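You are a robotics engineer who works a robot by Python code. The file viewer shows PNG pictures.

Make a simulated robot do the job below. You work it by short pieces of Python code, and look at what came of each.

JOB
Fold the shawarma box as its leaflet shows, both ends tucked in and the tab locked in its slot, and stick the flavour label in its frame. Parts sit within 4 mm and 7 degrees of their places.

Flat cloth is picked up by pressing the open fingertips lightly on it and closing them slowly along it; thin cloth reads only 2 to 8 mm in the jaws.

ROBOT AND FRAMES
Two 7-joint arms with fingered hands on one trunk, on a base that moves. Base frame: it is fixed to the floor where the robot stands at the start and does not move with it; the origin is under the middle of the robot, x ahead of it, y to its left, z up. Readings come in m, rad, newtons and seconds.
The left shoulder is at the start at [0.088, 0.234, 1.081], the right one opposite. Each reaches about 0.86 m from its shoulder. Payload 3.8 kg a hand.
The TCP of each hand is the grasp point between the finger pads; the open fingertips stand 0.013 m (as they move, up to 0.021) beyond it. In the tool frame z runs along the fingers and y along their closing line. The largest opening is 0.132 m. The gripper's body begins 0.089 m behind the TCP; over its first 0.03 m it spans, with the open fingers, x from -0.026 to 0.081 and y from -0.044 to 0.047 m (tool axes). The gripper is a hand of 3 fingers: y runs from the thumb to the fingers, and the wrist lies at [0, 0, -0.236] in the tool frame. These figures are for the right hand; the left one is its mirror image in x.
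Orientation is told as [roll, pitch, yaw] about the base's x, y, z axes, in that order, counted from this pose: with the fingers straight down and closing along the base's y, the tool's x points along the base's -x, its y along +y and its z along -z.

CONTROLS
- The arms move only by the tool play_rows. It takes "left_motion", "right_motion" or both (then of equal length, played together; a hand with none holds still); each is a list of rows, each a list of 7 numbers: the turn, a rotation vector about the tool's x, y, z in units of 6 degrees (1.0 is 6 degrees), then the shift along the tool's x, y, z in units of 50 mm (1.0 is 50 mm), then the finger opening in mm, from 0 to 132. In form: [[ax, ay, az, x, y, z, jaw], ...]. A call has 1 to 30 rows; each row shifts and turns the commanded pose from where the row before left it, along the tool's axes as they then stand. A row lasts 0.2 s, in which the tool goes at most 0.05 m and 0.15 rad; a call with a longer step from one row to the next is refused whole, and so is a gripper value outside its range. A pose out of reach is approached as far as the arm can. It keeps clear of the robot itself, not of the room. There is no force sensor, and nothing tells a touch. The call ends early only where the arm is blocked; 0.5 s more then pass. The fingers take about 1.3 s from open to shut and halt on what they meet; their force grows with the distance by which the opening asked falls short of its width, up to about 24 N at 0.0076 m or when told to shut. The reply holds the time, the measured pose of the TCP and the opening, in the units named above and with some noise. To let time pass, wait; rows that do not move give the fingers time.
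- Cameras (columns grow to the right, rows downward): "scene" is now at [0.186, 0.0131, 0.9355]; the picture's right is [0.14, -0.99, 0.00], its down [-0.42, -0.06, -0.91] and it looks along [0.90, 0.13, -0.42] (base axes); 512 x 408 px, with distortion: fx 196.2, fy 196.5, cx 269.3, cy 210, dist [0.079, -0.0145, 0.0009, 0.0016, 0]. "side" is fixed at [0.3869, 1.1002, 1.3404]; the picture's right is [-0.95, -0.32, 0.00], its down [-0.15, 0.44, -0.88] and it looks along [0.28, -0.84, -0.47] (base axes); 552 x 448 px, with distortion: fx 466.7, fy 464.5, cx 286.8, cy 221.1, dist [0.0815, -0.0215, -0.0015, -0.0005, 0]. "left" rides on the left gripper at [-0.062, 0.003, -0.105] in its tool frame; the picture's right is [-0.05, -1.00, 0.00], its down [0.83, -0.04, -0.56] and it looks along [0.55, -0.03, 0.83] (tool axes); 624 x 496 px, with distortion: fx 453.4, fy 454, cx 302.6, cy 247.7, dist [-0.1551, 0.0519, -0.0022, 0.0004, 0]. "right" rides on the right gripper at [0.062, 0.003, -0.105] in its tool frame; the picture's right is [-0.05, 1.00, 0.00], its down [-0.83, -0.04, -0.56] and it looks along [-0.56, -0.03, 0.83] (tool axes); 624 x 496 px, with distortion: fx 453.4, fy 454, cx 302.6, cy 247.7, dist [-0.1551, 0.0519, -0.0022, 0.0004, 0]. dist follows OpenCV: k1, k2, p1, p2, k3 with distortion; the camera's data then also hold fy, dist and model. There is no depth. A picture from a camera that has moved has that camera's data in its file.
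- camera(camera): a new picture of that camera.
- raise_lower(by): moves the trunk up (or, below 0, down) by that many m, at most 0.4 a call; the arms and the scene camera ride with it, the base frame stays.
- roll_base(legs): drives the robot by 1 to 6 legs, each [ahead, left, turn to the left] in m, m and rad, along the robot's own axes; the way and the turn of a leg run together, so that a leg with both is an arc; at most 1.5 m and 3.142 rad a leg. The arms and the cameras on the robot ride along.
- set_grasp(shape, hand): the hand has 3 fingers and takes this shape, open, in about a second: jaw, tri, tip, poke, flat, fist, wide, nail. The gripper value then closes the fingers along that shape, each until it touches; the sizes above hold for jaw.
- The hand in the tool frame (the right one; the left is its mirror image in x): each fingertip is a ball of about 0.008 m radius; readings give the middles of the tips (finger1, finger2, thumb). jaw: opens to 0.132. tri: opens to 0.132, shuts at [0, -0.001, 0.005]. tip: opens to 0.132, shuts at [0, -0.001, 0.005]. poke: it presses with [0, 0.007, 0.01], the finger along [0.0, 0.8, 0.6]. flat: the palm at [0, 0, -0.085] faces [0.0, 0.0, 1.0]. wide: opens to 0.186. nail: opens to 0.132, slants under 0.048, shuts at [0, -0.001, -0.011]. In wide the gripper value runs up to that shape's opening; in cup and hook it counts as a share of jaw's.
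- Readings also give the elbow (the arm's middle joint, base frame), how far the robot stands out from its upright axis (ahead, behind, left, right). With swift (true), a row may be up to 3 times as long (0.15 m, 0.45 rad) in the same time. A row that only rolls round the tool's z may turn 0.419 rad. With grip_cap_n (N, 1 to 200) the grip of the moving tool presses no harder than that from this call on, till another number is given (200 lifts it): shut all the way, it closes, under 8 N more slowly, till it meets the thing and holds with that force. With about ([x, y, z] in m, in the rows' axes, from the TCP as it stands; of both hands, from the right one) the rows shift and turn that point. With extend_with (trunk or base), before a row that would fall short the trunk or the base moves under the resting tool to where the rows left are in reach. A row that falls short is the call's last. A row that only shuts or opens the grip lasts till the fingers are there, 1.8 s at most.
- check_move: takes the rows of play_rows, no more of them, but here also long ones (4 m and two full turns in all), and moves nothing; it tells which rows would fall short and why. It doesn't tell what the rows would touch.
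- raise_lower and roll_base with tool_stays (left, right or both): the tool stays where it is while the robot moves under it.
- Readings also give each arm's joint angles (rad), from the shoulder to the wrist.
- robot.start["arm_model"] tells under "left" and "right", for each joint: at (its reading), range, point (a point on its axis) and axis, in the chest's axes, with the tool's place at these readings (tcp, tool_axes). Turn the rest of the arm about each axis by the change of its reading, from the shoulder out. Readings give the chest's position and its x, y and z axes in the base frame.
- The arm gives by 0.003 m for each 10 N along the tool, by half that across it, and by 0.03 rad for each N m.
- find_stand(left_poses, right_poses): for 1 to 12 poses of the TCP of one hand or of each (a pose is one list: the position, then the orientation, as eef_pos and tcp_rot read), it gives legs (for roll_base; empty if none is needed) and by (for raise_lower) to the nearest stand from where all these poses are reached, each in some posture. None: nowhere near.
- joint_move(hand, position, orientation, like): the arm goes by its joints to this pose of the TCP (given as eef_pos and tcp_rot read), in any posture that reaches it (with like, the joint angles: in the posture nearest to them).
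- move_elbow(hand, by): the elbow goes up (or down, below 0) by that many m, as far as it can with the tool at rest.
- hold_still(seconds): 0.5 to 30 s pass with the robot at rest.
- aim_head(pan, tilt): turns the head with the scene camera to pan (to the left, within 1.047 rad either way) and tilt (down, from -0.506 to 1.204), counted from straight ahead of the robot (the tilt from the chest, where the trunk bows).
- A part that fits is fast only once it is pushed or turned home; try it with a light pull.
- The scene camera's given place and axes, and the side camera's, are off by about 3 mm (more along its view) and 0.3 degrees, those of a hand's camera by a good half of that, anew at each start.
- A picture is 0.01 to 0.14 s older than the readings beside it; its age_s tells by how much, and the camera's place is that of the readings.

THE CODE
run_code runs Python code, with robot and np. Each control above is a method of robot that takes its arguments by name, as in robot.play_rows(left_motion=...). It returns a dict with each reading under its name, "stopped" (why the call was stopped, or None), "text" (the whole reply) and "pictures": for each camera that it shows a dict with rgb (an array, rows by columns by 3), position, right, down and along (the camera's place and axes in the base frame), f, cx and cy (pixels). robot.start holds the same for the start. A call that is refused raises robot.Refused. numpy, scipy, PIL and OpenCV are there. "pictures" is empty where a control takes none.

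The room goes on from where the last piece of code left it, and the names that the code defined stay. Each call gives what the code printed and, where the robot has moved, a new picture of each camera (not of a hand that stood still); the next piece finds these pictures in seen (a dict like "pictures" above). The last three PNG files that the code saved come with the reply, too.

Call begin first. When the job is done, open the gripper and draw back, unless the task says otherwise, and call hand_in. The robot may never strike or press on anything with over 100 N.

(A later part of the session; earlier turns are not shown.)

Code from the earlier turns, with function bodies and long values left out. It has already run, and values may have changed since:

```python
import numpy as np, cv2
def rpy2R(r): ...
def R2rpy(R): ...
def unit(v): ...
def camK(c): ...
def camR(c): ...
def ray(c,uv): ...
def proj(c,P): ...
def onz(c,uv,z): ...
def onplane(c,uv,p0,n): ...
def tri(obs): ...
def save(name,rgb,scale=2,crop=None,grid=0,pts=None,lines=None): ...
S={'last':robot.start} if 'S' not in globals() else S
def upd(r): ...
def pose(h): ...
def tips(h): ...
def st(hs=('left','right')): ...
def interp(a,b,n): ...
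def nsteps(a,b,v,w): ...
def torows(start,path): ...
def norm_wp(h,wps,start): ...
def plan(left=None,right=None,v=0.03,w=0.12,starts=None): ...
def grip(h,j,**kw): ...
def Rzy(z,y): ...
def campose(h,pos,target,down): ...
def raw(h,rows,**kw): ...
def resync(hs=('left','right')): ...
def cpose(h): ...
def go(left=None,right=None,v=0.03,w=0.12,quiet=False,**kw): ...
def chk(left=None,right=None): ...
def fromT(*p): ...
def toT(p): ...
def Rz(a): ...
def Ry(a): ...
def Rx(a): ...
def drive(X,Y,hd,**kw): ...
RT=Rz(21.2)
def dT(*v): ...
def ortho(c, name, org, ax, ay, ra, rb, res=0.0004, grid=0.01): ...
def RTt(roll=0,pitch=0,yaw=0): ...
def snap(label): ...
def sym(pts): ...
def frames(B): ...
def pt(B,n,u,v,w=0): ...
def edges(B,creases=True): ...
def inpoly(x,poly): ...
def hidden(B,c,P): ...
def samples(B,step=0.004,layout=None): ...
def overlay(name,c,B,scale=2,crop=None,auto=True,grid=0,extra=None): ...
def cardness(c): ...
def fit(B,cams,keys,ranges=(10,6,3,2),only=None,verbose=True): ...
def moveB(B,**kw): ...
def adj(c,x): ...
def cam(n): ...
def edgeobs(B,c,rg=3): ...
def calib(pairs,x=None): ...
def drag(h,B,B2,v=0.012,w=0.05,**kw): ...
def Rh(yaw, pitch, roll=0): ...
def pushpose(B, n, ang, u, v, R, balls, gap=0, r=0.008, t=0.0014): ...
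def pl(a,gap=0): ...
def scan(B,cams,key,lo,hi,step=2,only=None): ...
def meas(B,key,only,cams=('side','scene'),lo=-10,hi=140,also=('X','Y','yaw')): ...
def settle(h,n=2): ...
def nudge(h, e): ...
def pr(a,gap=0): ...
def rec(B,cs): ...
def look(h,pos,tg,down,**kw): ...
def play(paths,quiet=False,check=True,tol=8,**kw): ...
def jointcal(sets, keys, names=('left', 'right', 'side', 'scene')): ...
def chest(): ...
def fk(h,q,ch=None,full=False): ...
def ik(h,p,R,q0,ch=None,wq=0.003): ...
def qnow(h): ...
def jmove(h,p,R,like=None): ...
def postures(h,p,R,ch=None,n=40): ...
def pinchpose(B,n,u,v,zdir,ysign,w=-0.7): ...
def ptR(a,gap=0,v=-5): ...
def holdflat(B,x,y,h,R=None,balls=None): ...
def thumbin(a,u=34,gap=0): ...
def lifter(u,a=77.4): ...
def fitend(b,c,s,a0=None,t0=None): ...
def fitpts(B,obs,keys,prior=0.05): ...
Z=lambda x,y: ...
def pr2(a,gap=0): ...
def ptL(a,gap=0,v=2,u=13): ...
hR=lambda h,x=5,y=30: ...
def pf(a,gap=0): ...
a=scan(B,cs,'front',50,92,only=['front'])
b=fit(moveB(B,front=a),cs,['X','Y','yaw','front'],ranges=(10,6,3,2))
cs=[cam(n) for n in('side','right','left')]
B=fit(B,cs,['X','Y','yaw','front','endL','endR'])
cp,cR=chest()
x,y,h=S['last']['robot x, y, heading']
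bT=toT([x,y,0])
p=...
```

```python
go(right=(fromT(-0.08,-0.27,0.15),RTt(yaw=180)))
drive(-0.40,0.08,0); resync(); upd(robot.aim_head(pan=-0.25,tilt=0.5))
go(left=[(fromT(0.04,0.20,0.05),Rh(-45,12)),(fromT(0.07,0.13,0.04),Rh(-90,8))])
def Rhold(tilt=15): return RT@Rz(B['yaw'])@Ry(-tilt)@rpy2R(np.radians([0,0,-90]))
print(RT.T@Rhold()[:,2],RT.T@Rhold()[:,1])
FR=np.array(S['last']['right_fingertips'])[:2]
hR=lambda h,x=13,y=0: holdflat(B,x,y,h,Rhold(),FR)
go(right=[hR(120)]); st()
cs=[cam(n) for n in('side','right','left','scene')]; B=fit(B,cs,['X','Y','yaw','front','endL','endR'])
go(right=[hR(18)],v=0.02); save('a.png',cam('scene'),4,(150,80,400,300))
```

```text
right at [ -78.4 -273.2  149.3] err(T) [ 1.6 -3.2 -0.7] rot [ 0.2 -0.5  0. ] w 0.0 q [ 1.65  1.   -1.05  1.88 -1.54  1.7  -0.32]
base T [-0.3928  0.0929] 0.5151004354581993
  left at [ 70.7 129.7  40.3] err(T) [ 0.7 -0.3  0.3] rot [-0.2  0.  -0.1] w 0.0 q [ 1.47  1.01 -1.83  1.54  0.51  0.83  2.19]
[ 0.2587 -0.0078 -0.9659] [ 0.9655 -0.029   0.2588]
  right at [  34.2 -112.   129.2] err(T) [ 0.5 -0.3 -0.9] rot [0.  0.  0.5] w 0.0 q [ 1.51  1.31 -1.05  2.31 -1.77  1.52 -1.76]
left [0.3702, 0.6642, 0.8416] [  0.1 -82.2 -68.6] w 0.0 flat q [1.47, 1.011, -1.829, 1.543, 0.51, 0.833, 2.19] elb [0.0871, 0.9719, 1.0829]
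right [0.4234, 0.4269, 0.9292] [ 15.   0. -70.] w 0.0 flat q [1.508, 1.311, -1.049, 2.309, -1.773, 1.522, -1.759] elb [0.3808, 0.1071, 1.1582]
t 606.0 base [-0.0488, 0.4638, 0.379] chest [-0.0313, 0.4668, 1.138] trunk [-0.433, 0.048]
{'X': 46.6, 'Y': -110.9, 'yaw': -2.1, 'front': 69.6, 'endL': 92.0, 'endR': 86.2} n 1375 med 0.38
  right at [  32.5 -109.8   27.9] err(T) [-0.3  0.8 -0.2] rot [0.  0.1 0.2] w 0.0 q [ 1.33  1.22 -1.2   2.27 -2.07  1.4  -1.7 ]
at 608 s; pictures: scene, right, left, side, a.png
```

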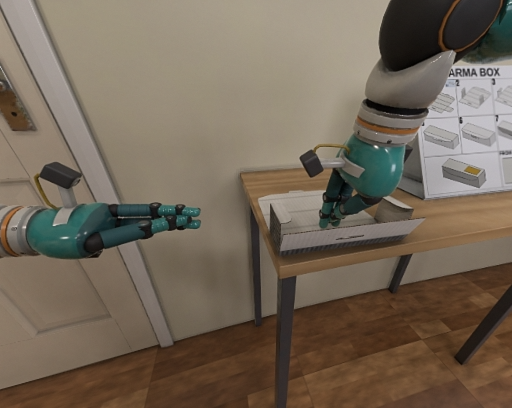

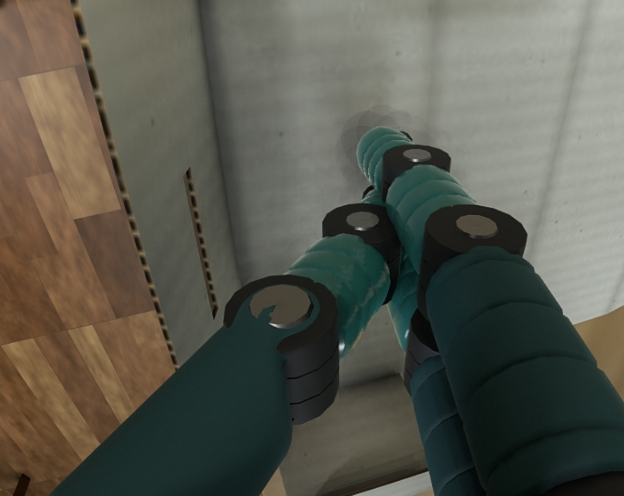

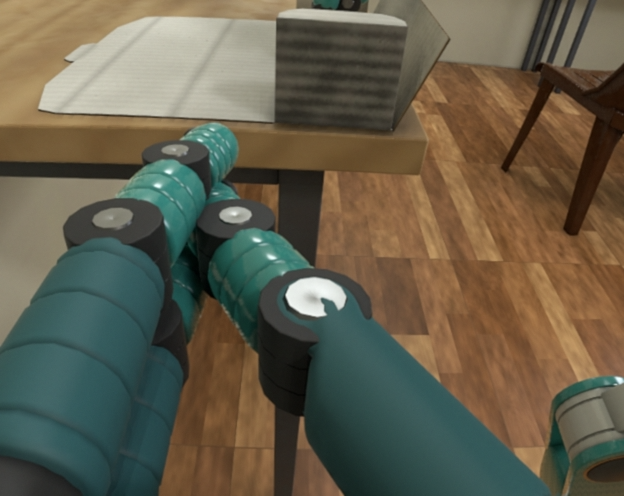

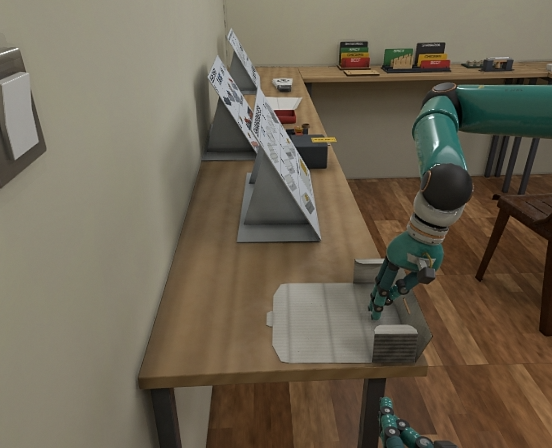

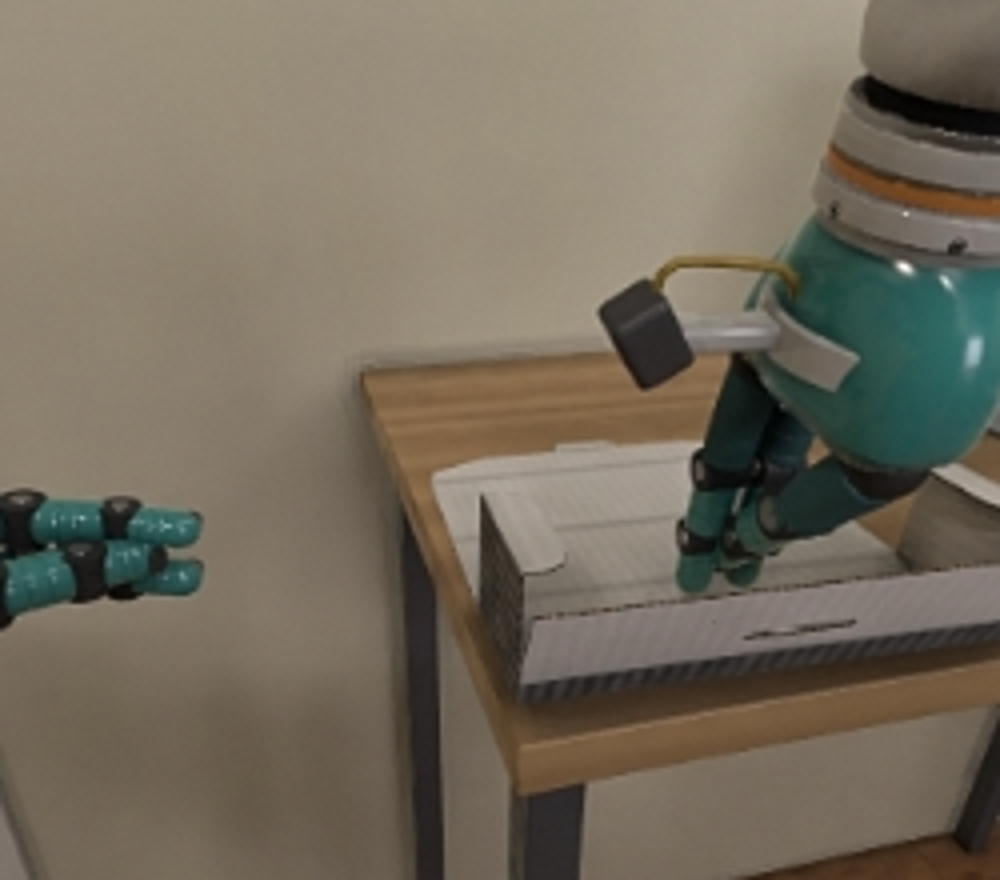

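```python
go(right=hR(6),v=0.003); print(toT(tips('right'))*1000)
B2=moveB(B,X=52,Y=-77,yaw=0); drag('right',B,B2,v=0.005)
cs=[cam(n) for n in('side','left','scene')]; B=fit(B2,cs,['X','Y','yaw','front','endL'],ranges=(16,10,6,3,2)); overlay('a.png',cs[0],B)
overlay('b.png',cs[1],B,auto=False,scale=1.5,extra=[fromT(x,0.002,-0.001) for x in np.arange(0,0.3,0.02)])
```

```text
right at [  32.3 -109.3   17.2] err(T) [-0.5  1.3  1.1] rot [ 0.2 -0.2  0.2] w 0.0 q [ 1.32  1.21 -1.21  2.26 -2.1   1.39 -1.7 ]
[[  58.8754  -97.9145    8.0824]
 [  59.437  -121.9461    7.9649]
 [  54.845  -109.6307   22.6019]]
  right at [ 39.4 -78.9  17.4] err(T) [ 1.3 -1.7  1.3] rot [ 0.2 -0.5  0. ] w 0.0 q [ 1.35  1.12 -1.22  2.22 -2.11  1.42 -1.69]
{'X': 53.9, 'Y': -79.6, 'yaw': -1.5, 'front': 68.0, 'endL': 91.5} n 1036 med 0.42
at 611 s; pictures: scene, right, side, a.png, b.png
```

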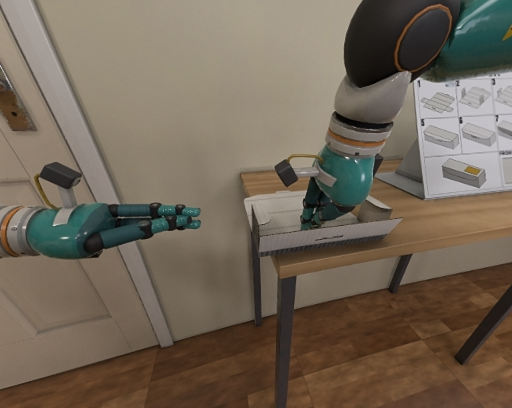

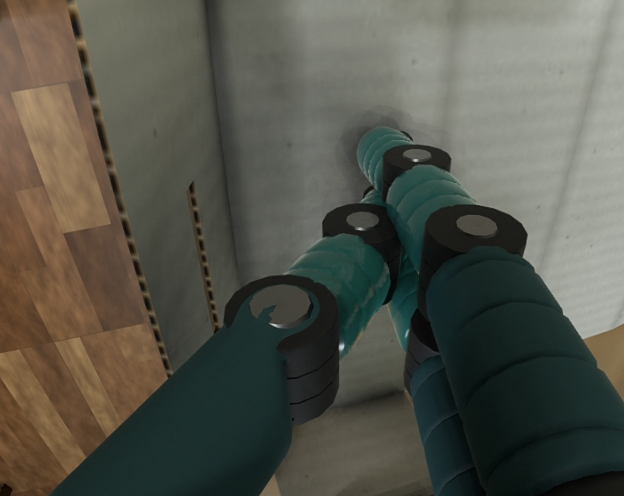

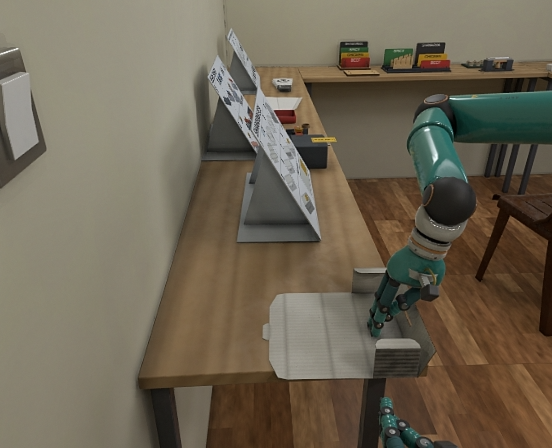

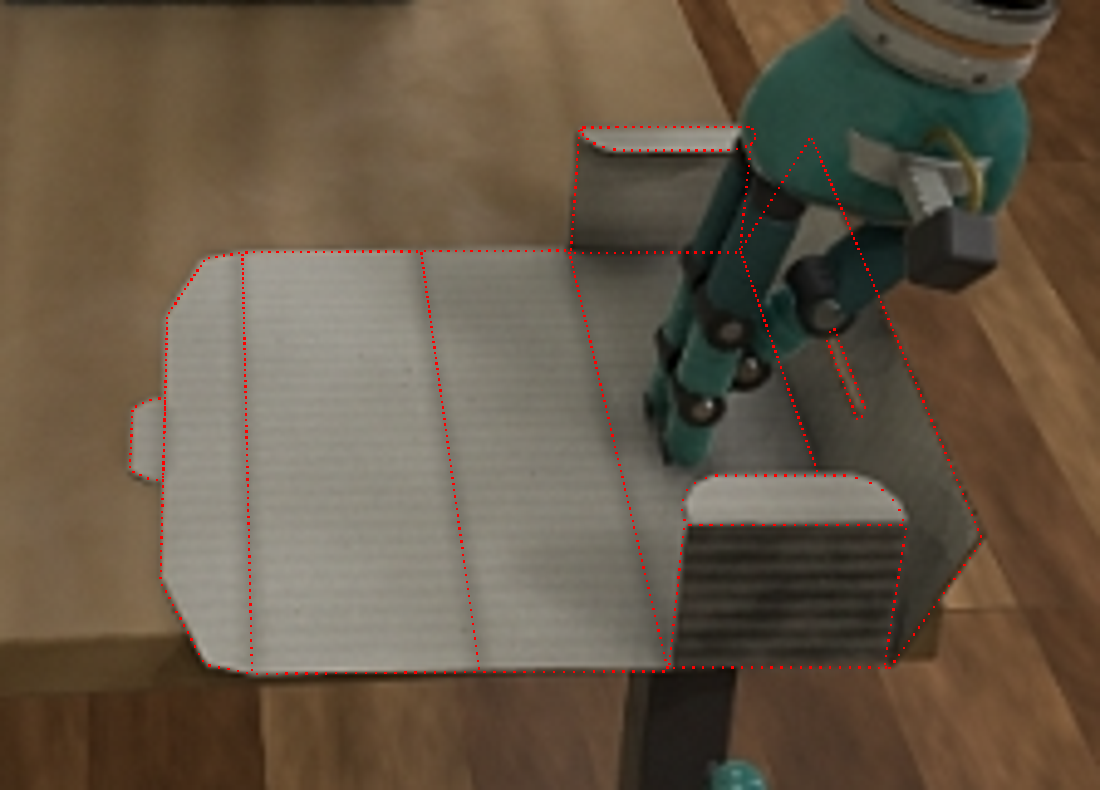

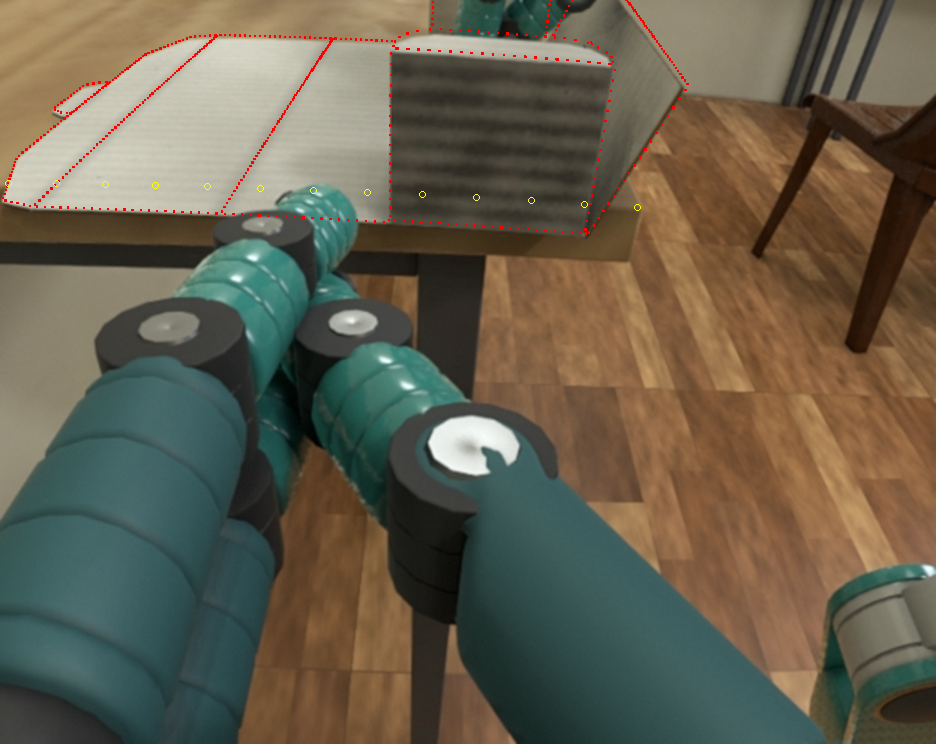

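```python
p,R=cpose('right'); go(right=(p-[0,0,0.002],),v=0.003)
FL=np.array(S['last']['left_fingertips'])[:2]
def pb(a,gap=0): return pushpose(B,'back',a,38,96-np.clip(a-40,0,30)/5,Rh(-92-np.clip(a-30,0,40)*0.3,np.clip(a-30,0,50)*0.2),FL,gap,r=0.008,t=0.0007)
w0=pb(0,10); print(toT(w0[0]))
go(left=[(w0[0]+dT(0,0.06,0),w0[1])],v=0.02); go(left=w0,v=0.01); print(toT(tips('left'))*1000)
go(left=[pb(a) for a in range(0,51,10)],v=0.006)
cs=[cam(n) for n in('side','left','scene')]; b=fit(moveB(B,back=48),cs,['X','Y','yaw','back','lid'],ranges=(16,10,6,3,2)); overlay('a.png',cs[0],b)
```

```text
right at [ 39.6 -78.8  17. ] err(T) [ 1.5 -1.6  2.9] rot [ 0.1 -0.8  0. ] w 0.0 q [ 1.35  1.12 -1.22  2.22 -2.12  1.42 -1.69]
[ 0.1035  0.0311 -0.0302]
  left at [102.4  88.7 -30.6] err(T) [-1.2 -2.4 -0.4] rot [-0.2 -0.1 -0.2] w 0.0 q [ 1.31  0.63 -1.78  0.93  0.5   1.17  2.22]
  left at [102.9  32.1 -28.8] err(T) [-0.7  1.   1.4] rot [-0.1 -0.2 -0.1] w 0.0 q [ 1.33  0.52 -1.75  0.92  0.5   1.07  2.22]
[[127.3109  15.368  -16.3905]
 [127.0945  15.2456 -40.9913]
 [126.9301  30.8783 -28.2131]]
  left at [104.7  31.9  21.6] err(T) [0.3 0.3 1.2] rot [ 0.3 -0.1 -0. ] w 0.0 q [ 1.49  0.62 -1.83  1.07  0.48  1.03  2.33]
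{'X': 54.8, 'Y': -80.9, 'yaw': -1.1, 'back': 49.2, 'lid': -1.2} n 1009 med 0.45
at 617 s; pictures: scene, left, side, a.png
```

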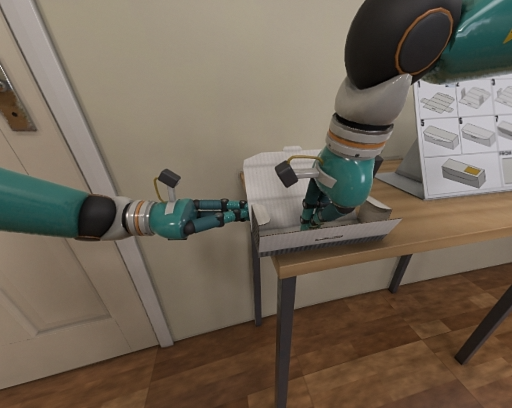

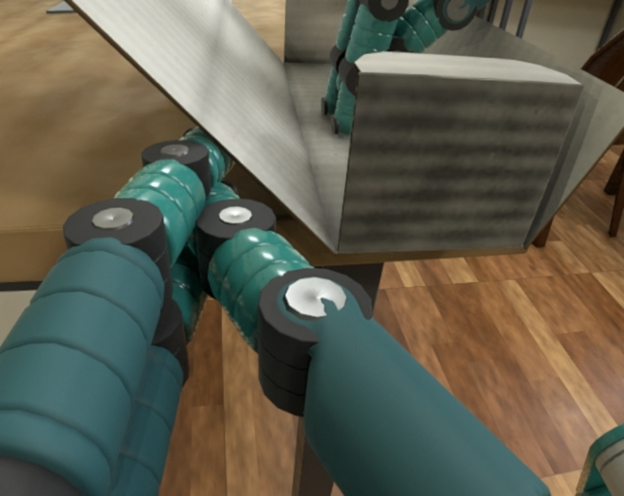

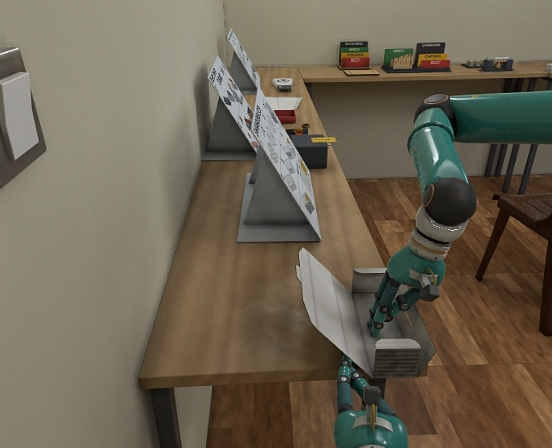

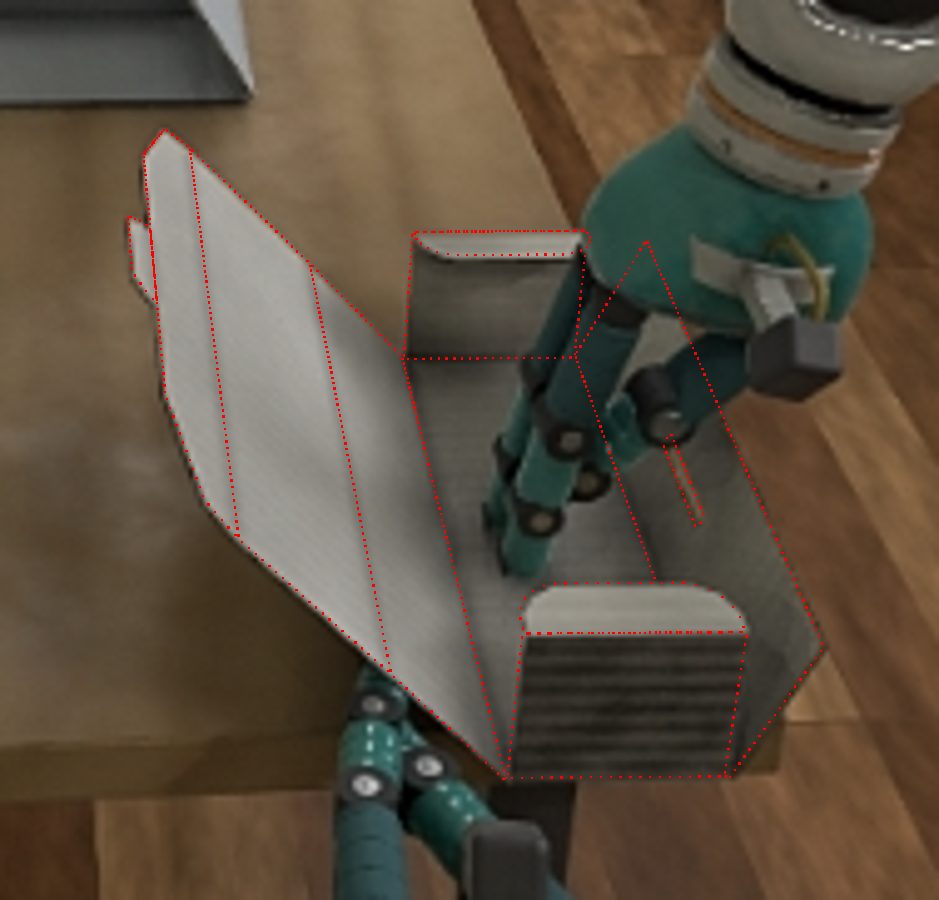

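```python
B=moveB(b,lid=0)
go(left=[pb(a) for a in (60,70,80,86,90)],v=0.005)
cs=[cam(n) for n in('side','left','scene')]; b=fit(moveB(B,back=88),cs,['X','Y','yaw','back','lid'],ranges=(16,10,6,3,2)); overlay('a.png',cs[0],b)
```

```text
left at [77.8 28.9 42.8] err(T) [-0.8 -0.5  1.2] rot [-0.1  0.1 -0.3] w 0.0 q [ 1.61  0.68 -1.9   1.23  0.41  0.97  2.39]
{'X': 54.1, 'Y': -81.3, 'yaw': -1.0, 'back': 92.4, 'lid': -7.4} n 855 med 0.43
at 619 s; pictures: scene, left, side, a.png
```

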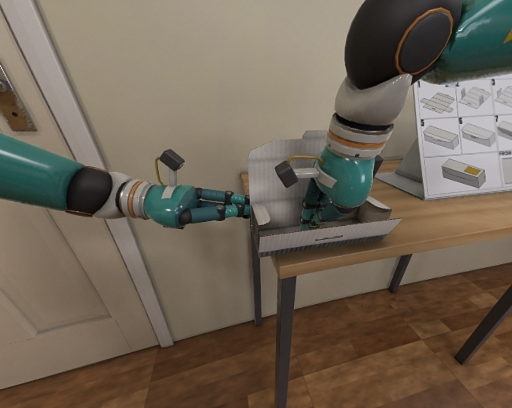

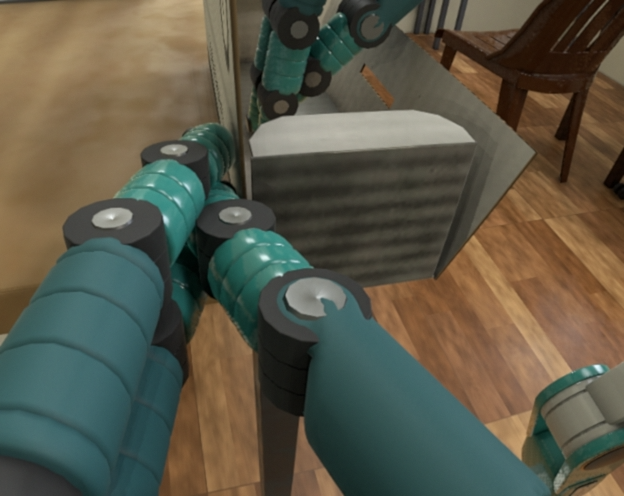

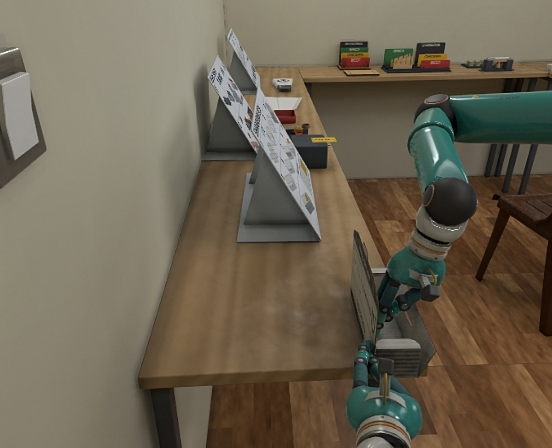

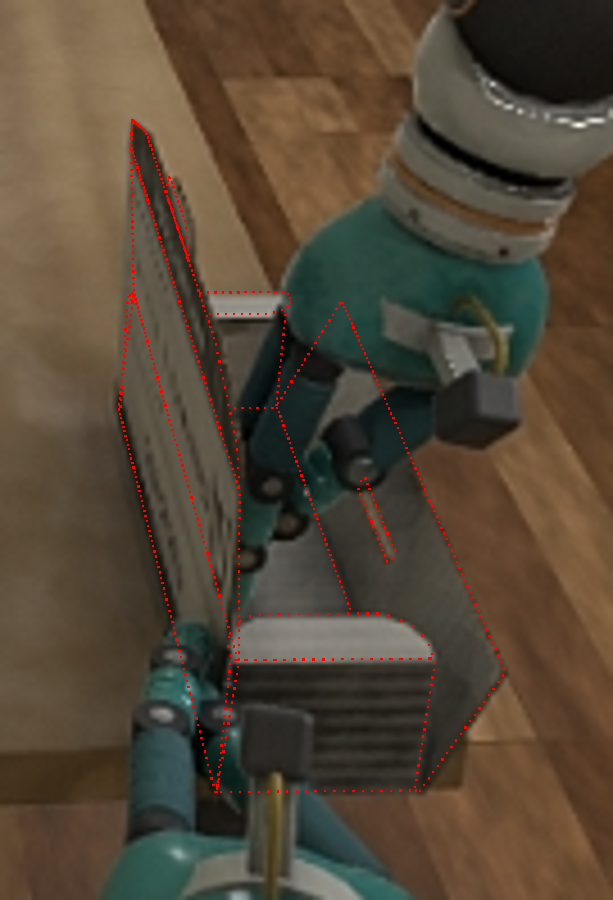

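```python
robot.hold_still(seconds=10)
go(left=[pb(75),pb(62,4)],v=0.006); p,R=cpose('left'); go(left=[(p+dT(0,0.07,0.0),)],v=0.015)
p,R=cpose('right'); go(right=[(p+[0,0,0.012],)],v=0.004); go(right=[(p+dT(-0.03,0,0.13),)],v=0.015)
cs=[cam(n) for n in('side','left','scene')]; b=fit(moveB(b,back=67,lid=0),cs,['X','Y','yaw','back','front','lid'],ranges=(16,10,6,3,2)); overlay('a.png',cs[0],b); overlay('b.png',cs[1],b,auto=False,scale=1.5)
```

```text
left at [100.1  31.8  28. ] err(T) [-2.9  2.   0.6] rot [ 0.1  0.  -0.3] w 0.0 q [ 1.54  0.61 -1.86  1.05  0.43  1.07  2.39]
  left at [103.7 100.5  28.2] err(T) [0.7 0.7 0.8] rot [ 0.1  0.  -0.4] w 0.0 q [ 1.52  0.73 -1.87  1.07  0.39  1.18  2.38]
  right at [ 38.1 -77.5  25.7] err(T) [ 0.  -0.3 -0.4] rot [ 0.2 -0.2  0.3] w 0.0 q [ 1.36  1.12 -1.2   2.23 -2.09  1.44 -1.69]
  right at [  8.5 -77.9 145.6] err(T) [ 0.4 -0.7  1.5] rot [ 0.2 -0.2  0.3] w 0.0 q [ 1.58  1.23 -1.05  2.38 -1.74  1.59 -1.63]
{'X': 53.1, 'Y': -79.4, 'yaw': -1.0, 'back': 66.2, 'front': 69.5, 'lid': -1.0} n 1255 med 0.39
at 635 s; pictures: scene, right, left, side, a.png, b.png
```

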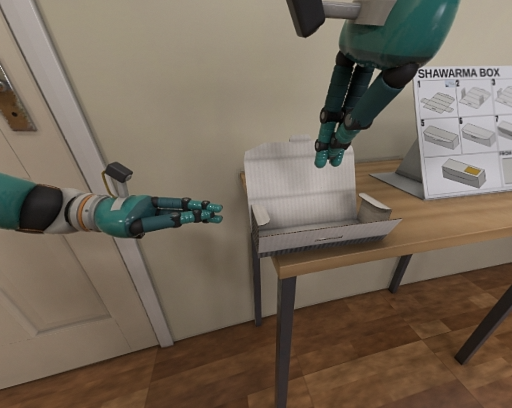

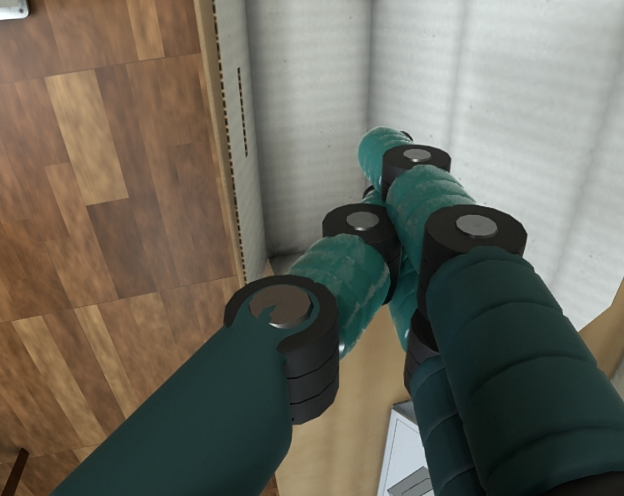

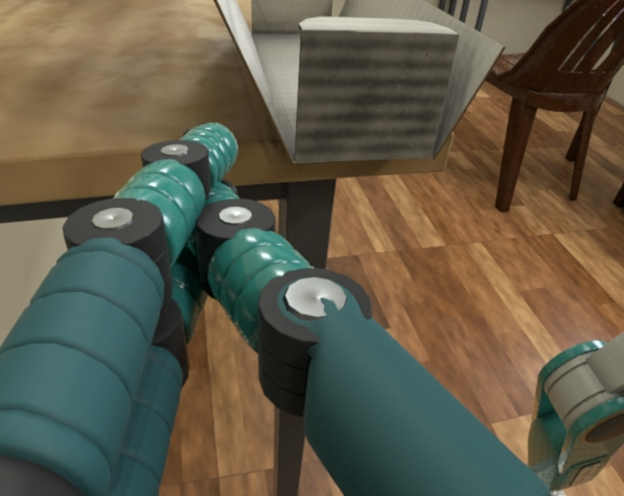

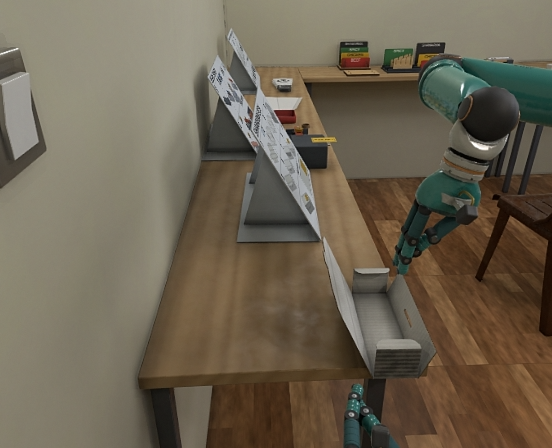

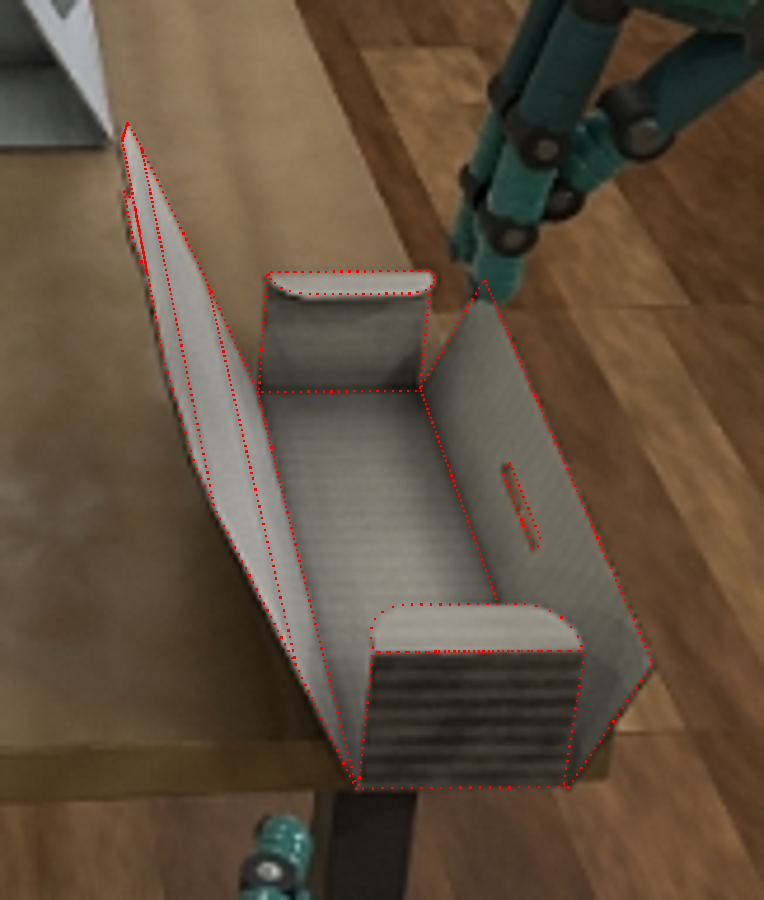

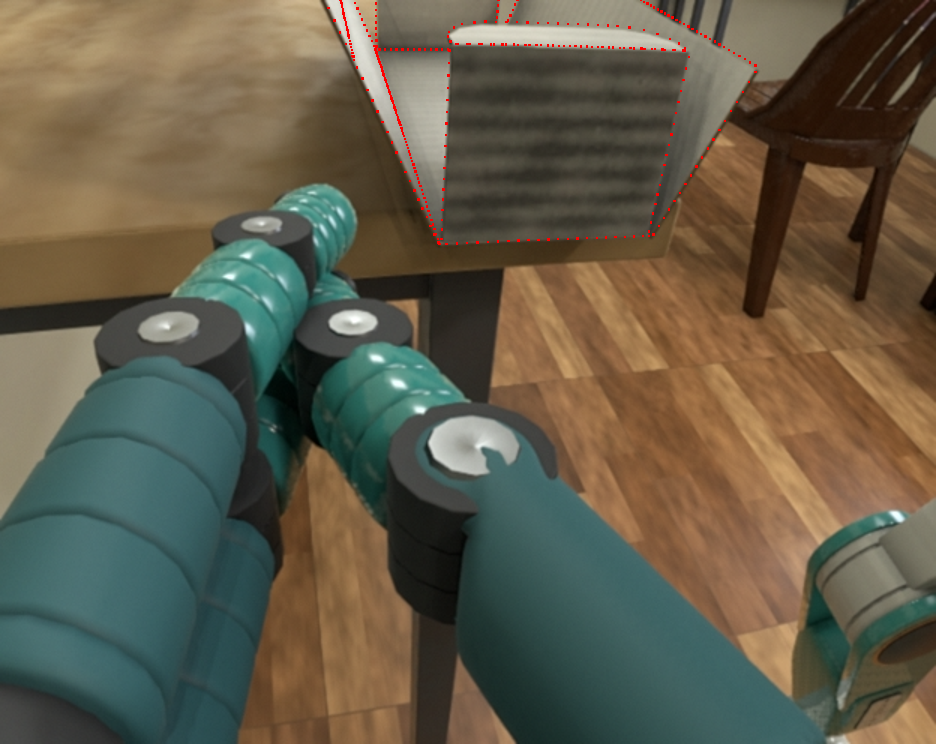

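```python
B=moveB(b,lid=0)
upd(robot.set_grasp(shape='jaw',hand='left')); grip('left',122)
Rv=Rh(-90+B['yaw'],0); pv=pt(B,'base',0,80,23)-0.005*Rv[:,2]
go(left=[(pv-0.07*Rv[:,2],Rv)],v=0.02); go(left=(pv,Rv),v=0.01); print(toT(tips('left'))*1000)
save('a.png',cam('left'),1.3)
go(left=[(None,None,j) for j in (112,102,94,86,78,72)],quiet=True)
grip('left',55,grip_cap_n=12); robot.hold_still(seconds=1); print(S['last']['left_gripper_width'],S['last']['left_fingertips'])
cs=[cam(n) for n in('side','left','scene')]; b=fit(moveB(B,back=89,front=89),cs,['X','Y','Z','yaw','pitch','roll','back','front','lid'],ranges=(16,10,6,3,2)); overlay('b.png',cs[0],b); overlay('c.png',cs[1],b,auto=False,scale=1.5)
```

```text
left at [54.2 74.4 25.2] err(T) [-1.7 -1.1  1.4] rot [-0. -0. -0.] w 0.12 q [ 1.36  0.85 -1.75  1.45  0.56  0.87  2.09]
  left at [55.3  2.8 23.9] err(T) [ 0.6 -2.7  0.1] rot [ 0.2  0.1 -0.2] w 0.12 q [ 1.36  0.7  -1.7   1.41  0.59  0.76  2.08]
[[124.8395  -3.8997  35.5198]
 [124.2974  -4.8266  12.0178]
 [-15.3179   0.104   24.2562]]
0.0639 [[-0.012, 0.0398, 0.0053], [0.0121, 0.0404, 0.0055], [0.0001, -0.0407, 0.0043]]
{'X': 55.1, 'Y': -78.6, 'Z': -0.0, 'yaw': 0.2, 'pitch': -0.4, 'roll': 0.3, 'back': 90.2, 'front': 90.1, 'lid': -0.2} n 972 med 0.39
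at 646 s; pictures: scene, left, side, a.png, b.png, c.png
```

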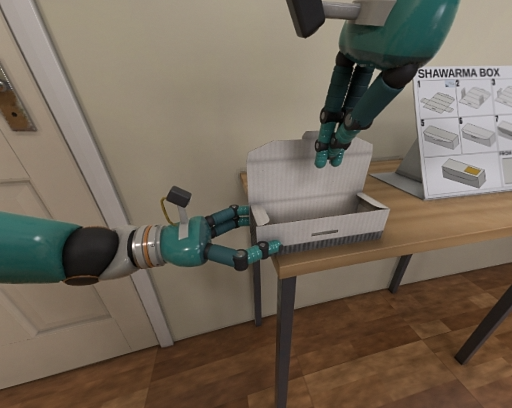

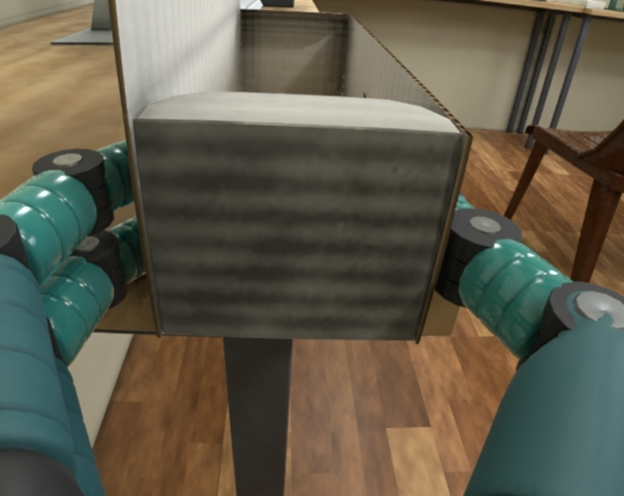

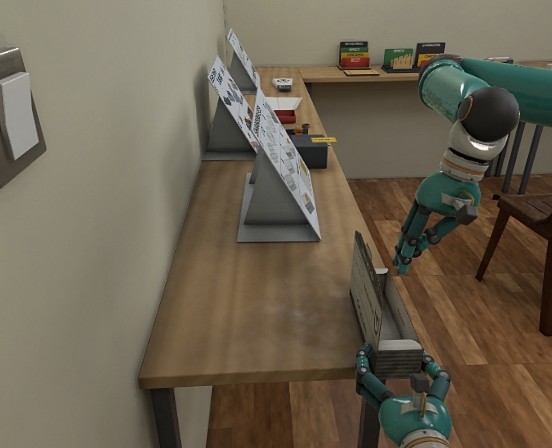

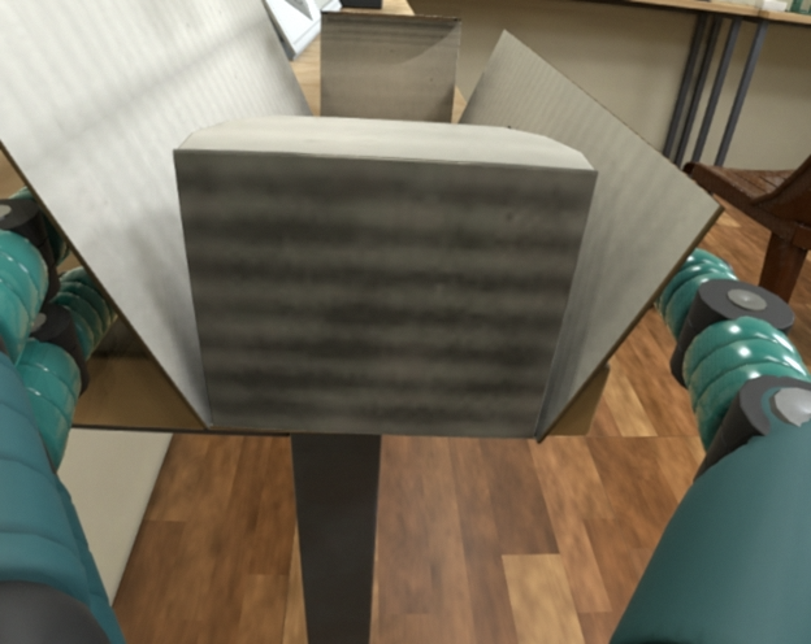

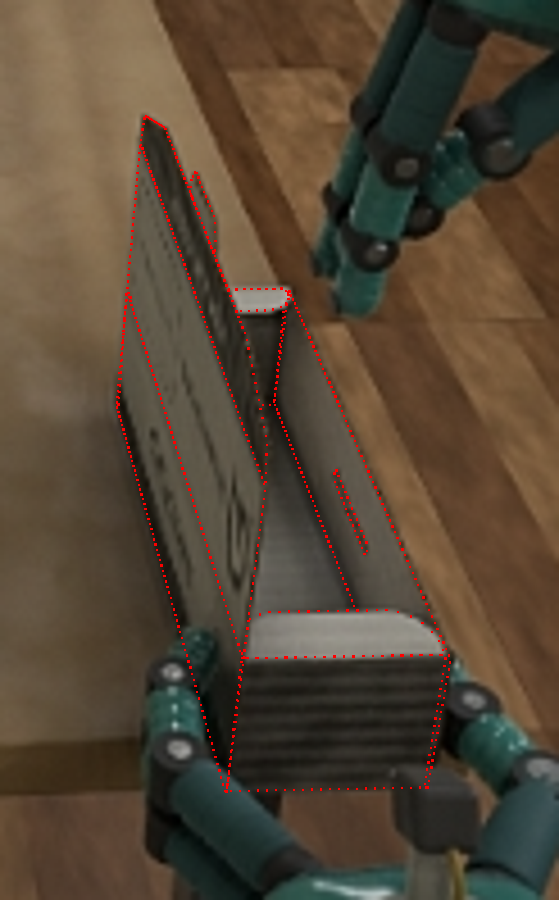

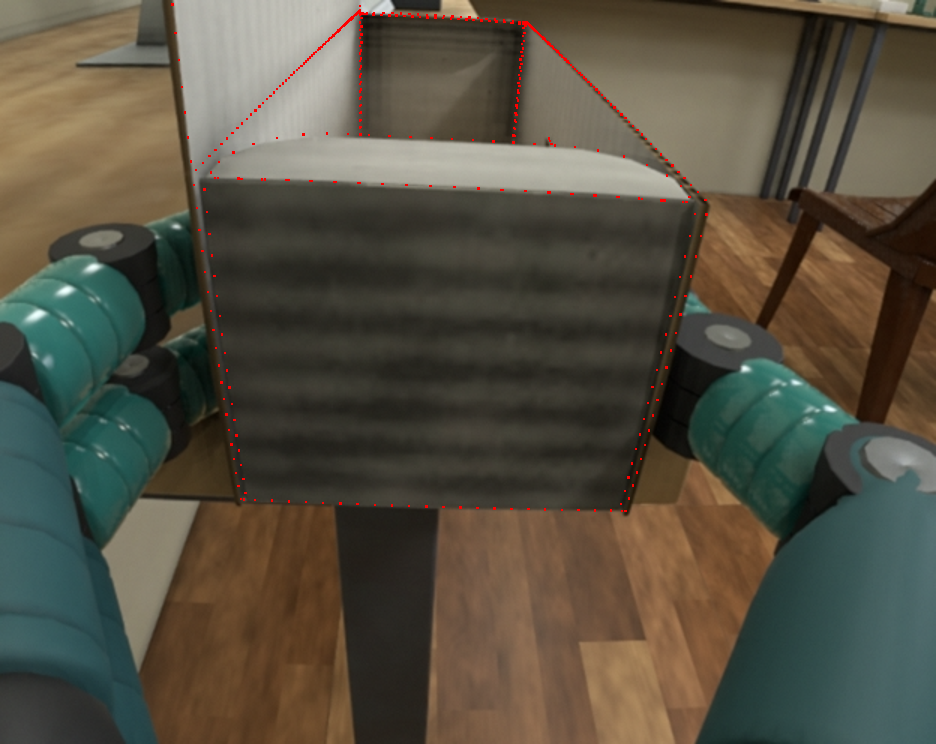

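```python
B=moveB(b,Z=0.5,pitch=0,roll=0,back=90,front=90,lid=0)
FR=np.array(S['last']['right_fingertips'])[:2]
def Rl(t): return RT@Ry(t)@rpy2R(np.radians([0,0,180]))
def plid(a,gap=0): return pushpose(B,'lid',a,48,10,Rl(10-np.clip(a,0,40)/4),FR,gap,r=0.008,t=0.0007)
w0=plid(0,12); p,R=cpose('right'); print(toT(w0[0]))
go(right=[(fromT(0.02,-0.06,0.23),),(fromT(0.06,-0.045,0.23),Rl(0)),(w0[0]+dT(0.018,0,0.10),w0[1])])
go(right=w0,v=0.015); print(toT(tips('right'))*1000)
go(right=[plid(a) for a in range(0,61,10)],v=0.006)
cs=[cam(n) for n in('side','scene')]; b=fit(moveB(B,lid=58),cs,['X','Y','yaw','lid','flap'],ranges=(16,10,6,3,2)); overlay('a.png',cs[0],b)
```

```text
[ 0.1237 -0.0448  0.1222]
  right at [141.8 -44.3 223.5] err(T) [0.1 0.5 1.3] rot [-0.   0.   0.1] w 0.0 q [ 1.96  0.86 -1.25  1.28 -1.28  1.83 -0.67]
  right at [123.9 -45.9 124.1] err(T) [ 0.2 -1.1  1.9] rot [ 0.1 -0.1 -0. ] w 0.0 q [ 1.8   0.89 -1.31  1.45 -1.36  1.64 -0.61]
[[133.1851 -68.7941 106.5117]
 [109.4737 -70.0838 110.2477]
 [124.1431 -69.1054 123.3187]]
  right at [ 54.6 -45.  113.8] err(T) [0.4 0.  2.5] rot [0.3 0.2 0.4] w 0.0 q [ 1.75  1.06 -1.3   1.95 -1.51  1.49 -0.3 ]
{'X': 51.1, 'Y': -78.4, 'yaw': -0.7, 'lid': 53.1, 'flap': 10.0} n 776 med 0.28
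at 655 s; pictures: scene, right, left, side, a.png
```

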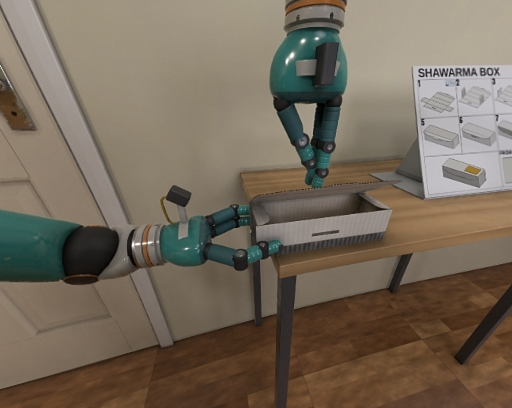

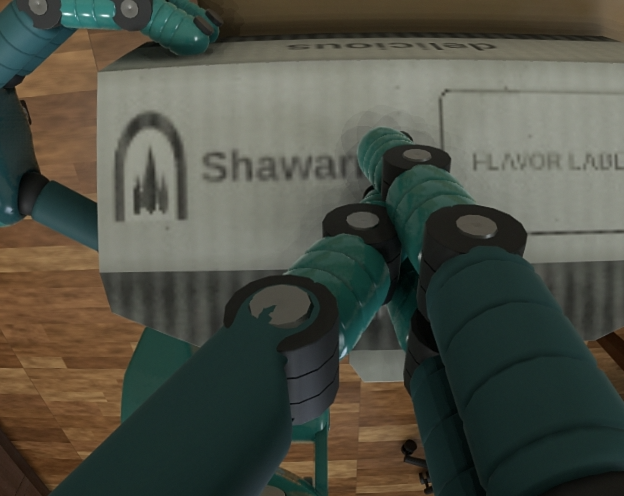

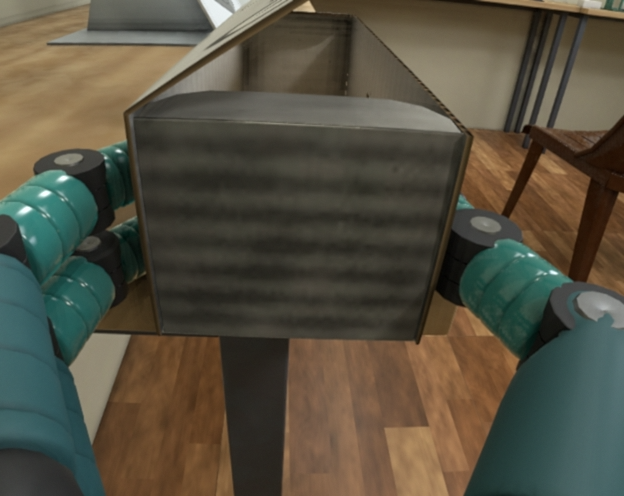

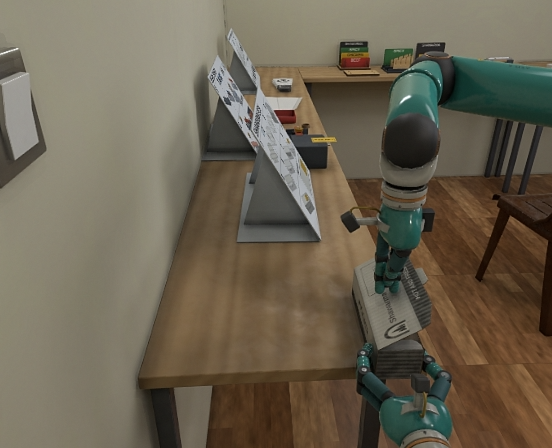

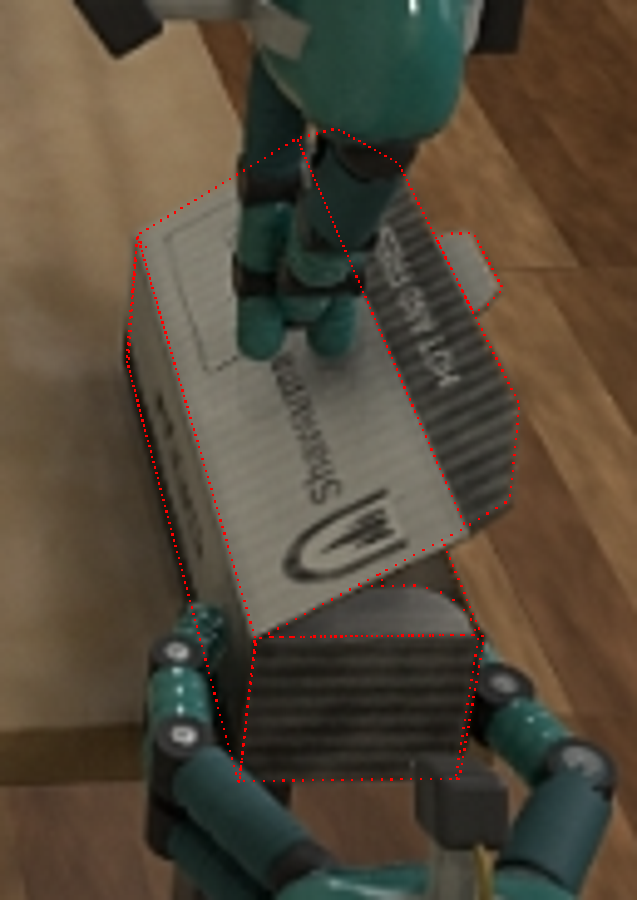

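```python
B=moveB(b,lid=0)
go(right=[plid(a) for a in (70,80,86)],v=0.005); go(right=[plid(90,-1.0)],v=0.003)
cs=[cam(n) for n in('side','scene','right','left')]; b=fit(moveB(B,lid=89),cs,['X','Y','yaw','lid','flap'],ranges=(16,10,6,3,2)); overlay('a.png',cs[0],b); overlay('b.png',cs[3],b,auto=False,scale=1.5)
```

```text
right at [ 36.7 -44.   88.3] err(T) [-0.6  0.6  0.8] rot [0.3 0.2 0.4] w 0.0 q [ 1.7   1.06 -1.32  2.02 -1.57  1.46 -0.24]
  right at [ 36.6 -45.   83.2] err(T) [ 0.1 -0.3  0.9] rot [0.3 0.2 0.4] w 0.0 q [ 1.69  1.06 -1.33  2.02 -1.58  1.45 -0.24]
{'X': 53.1, 'Y': -80.2, 'yaw': -0.7, 'lid': 89.4, 'flap': 1.5} n 1094 med 0.42
at 658 s; pictures: scene, right, left, side, a.png, b.png
```

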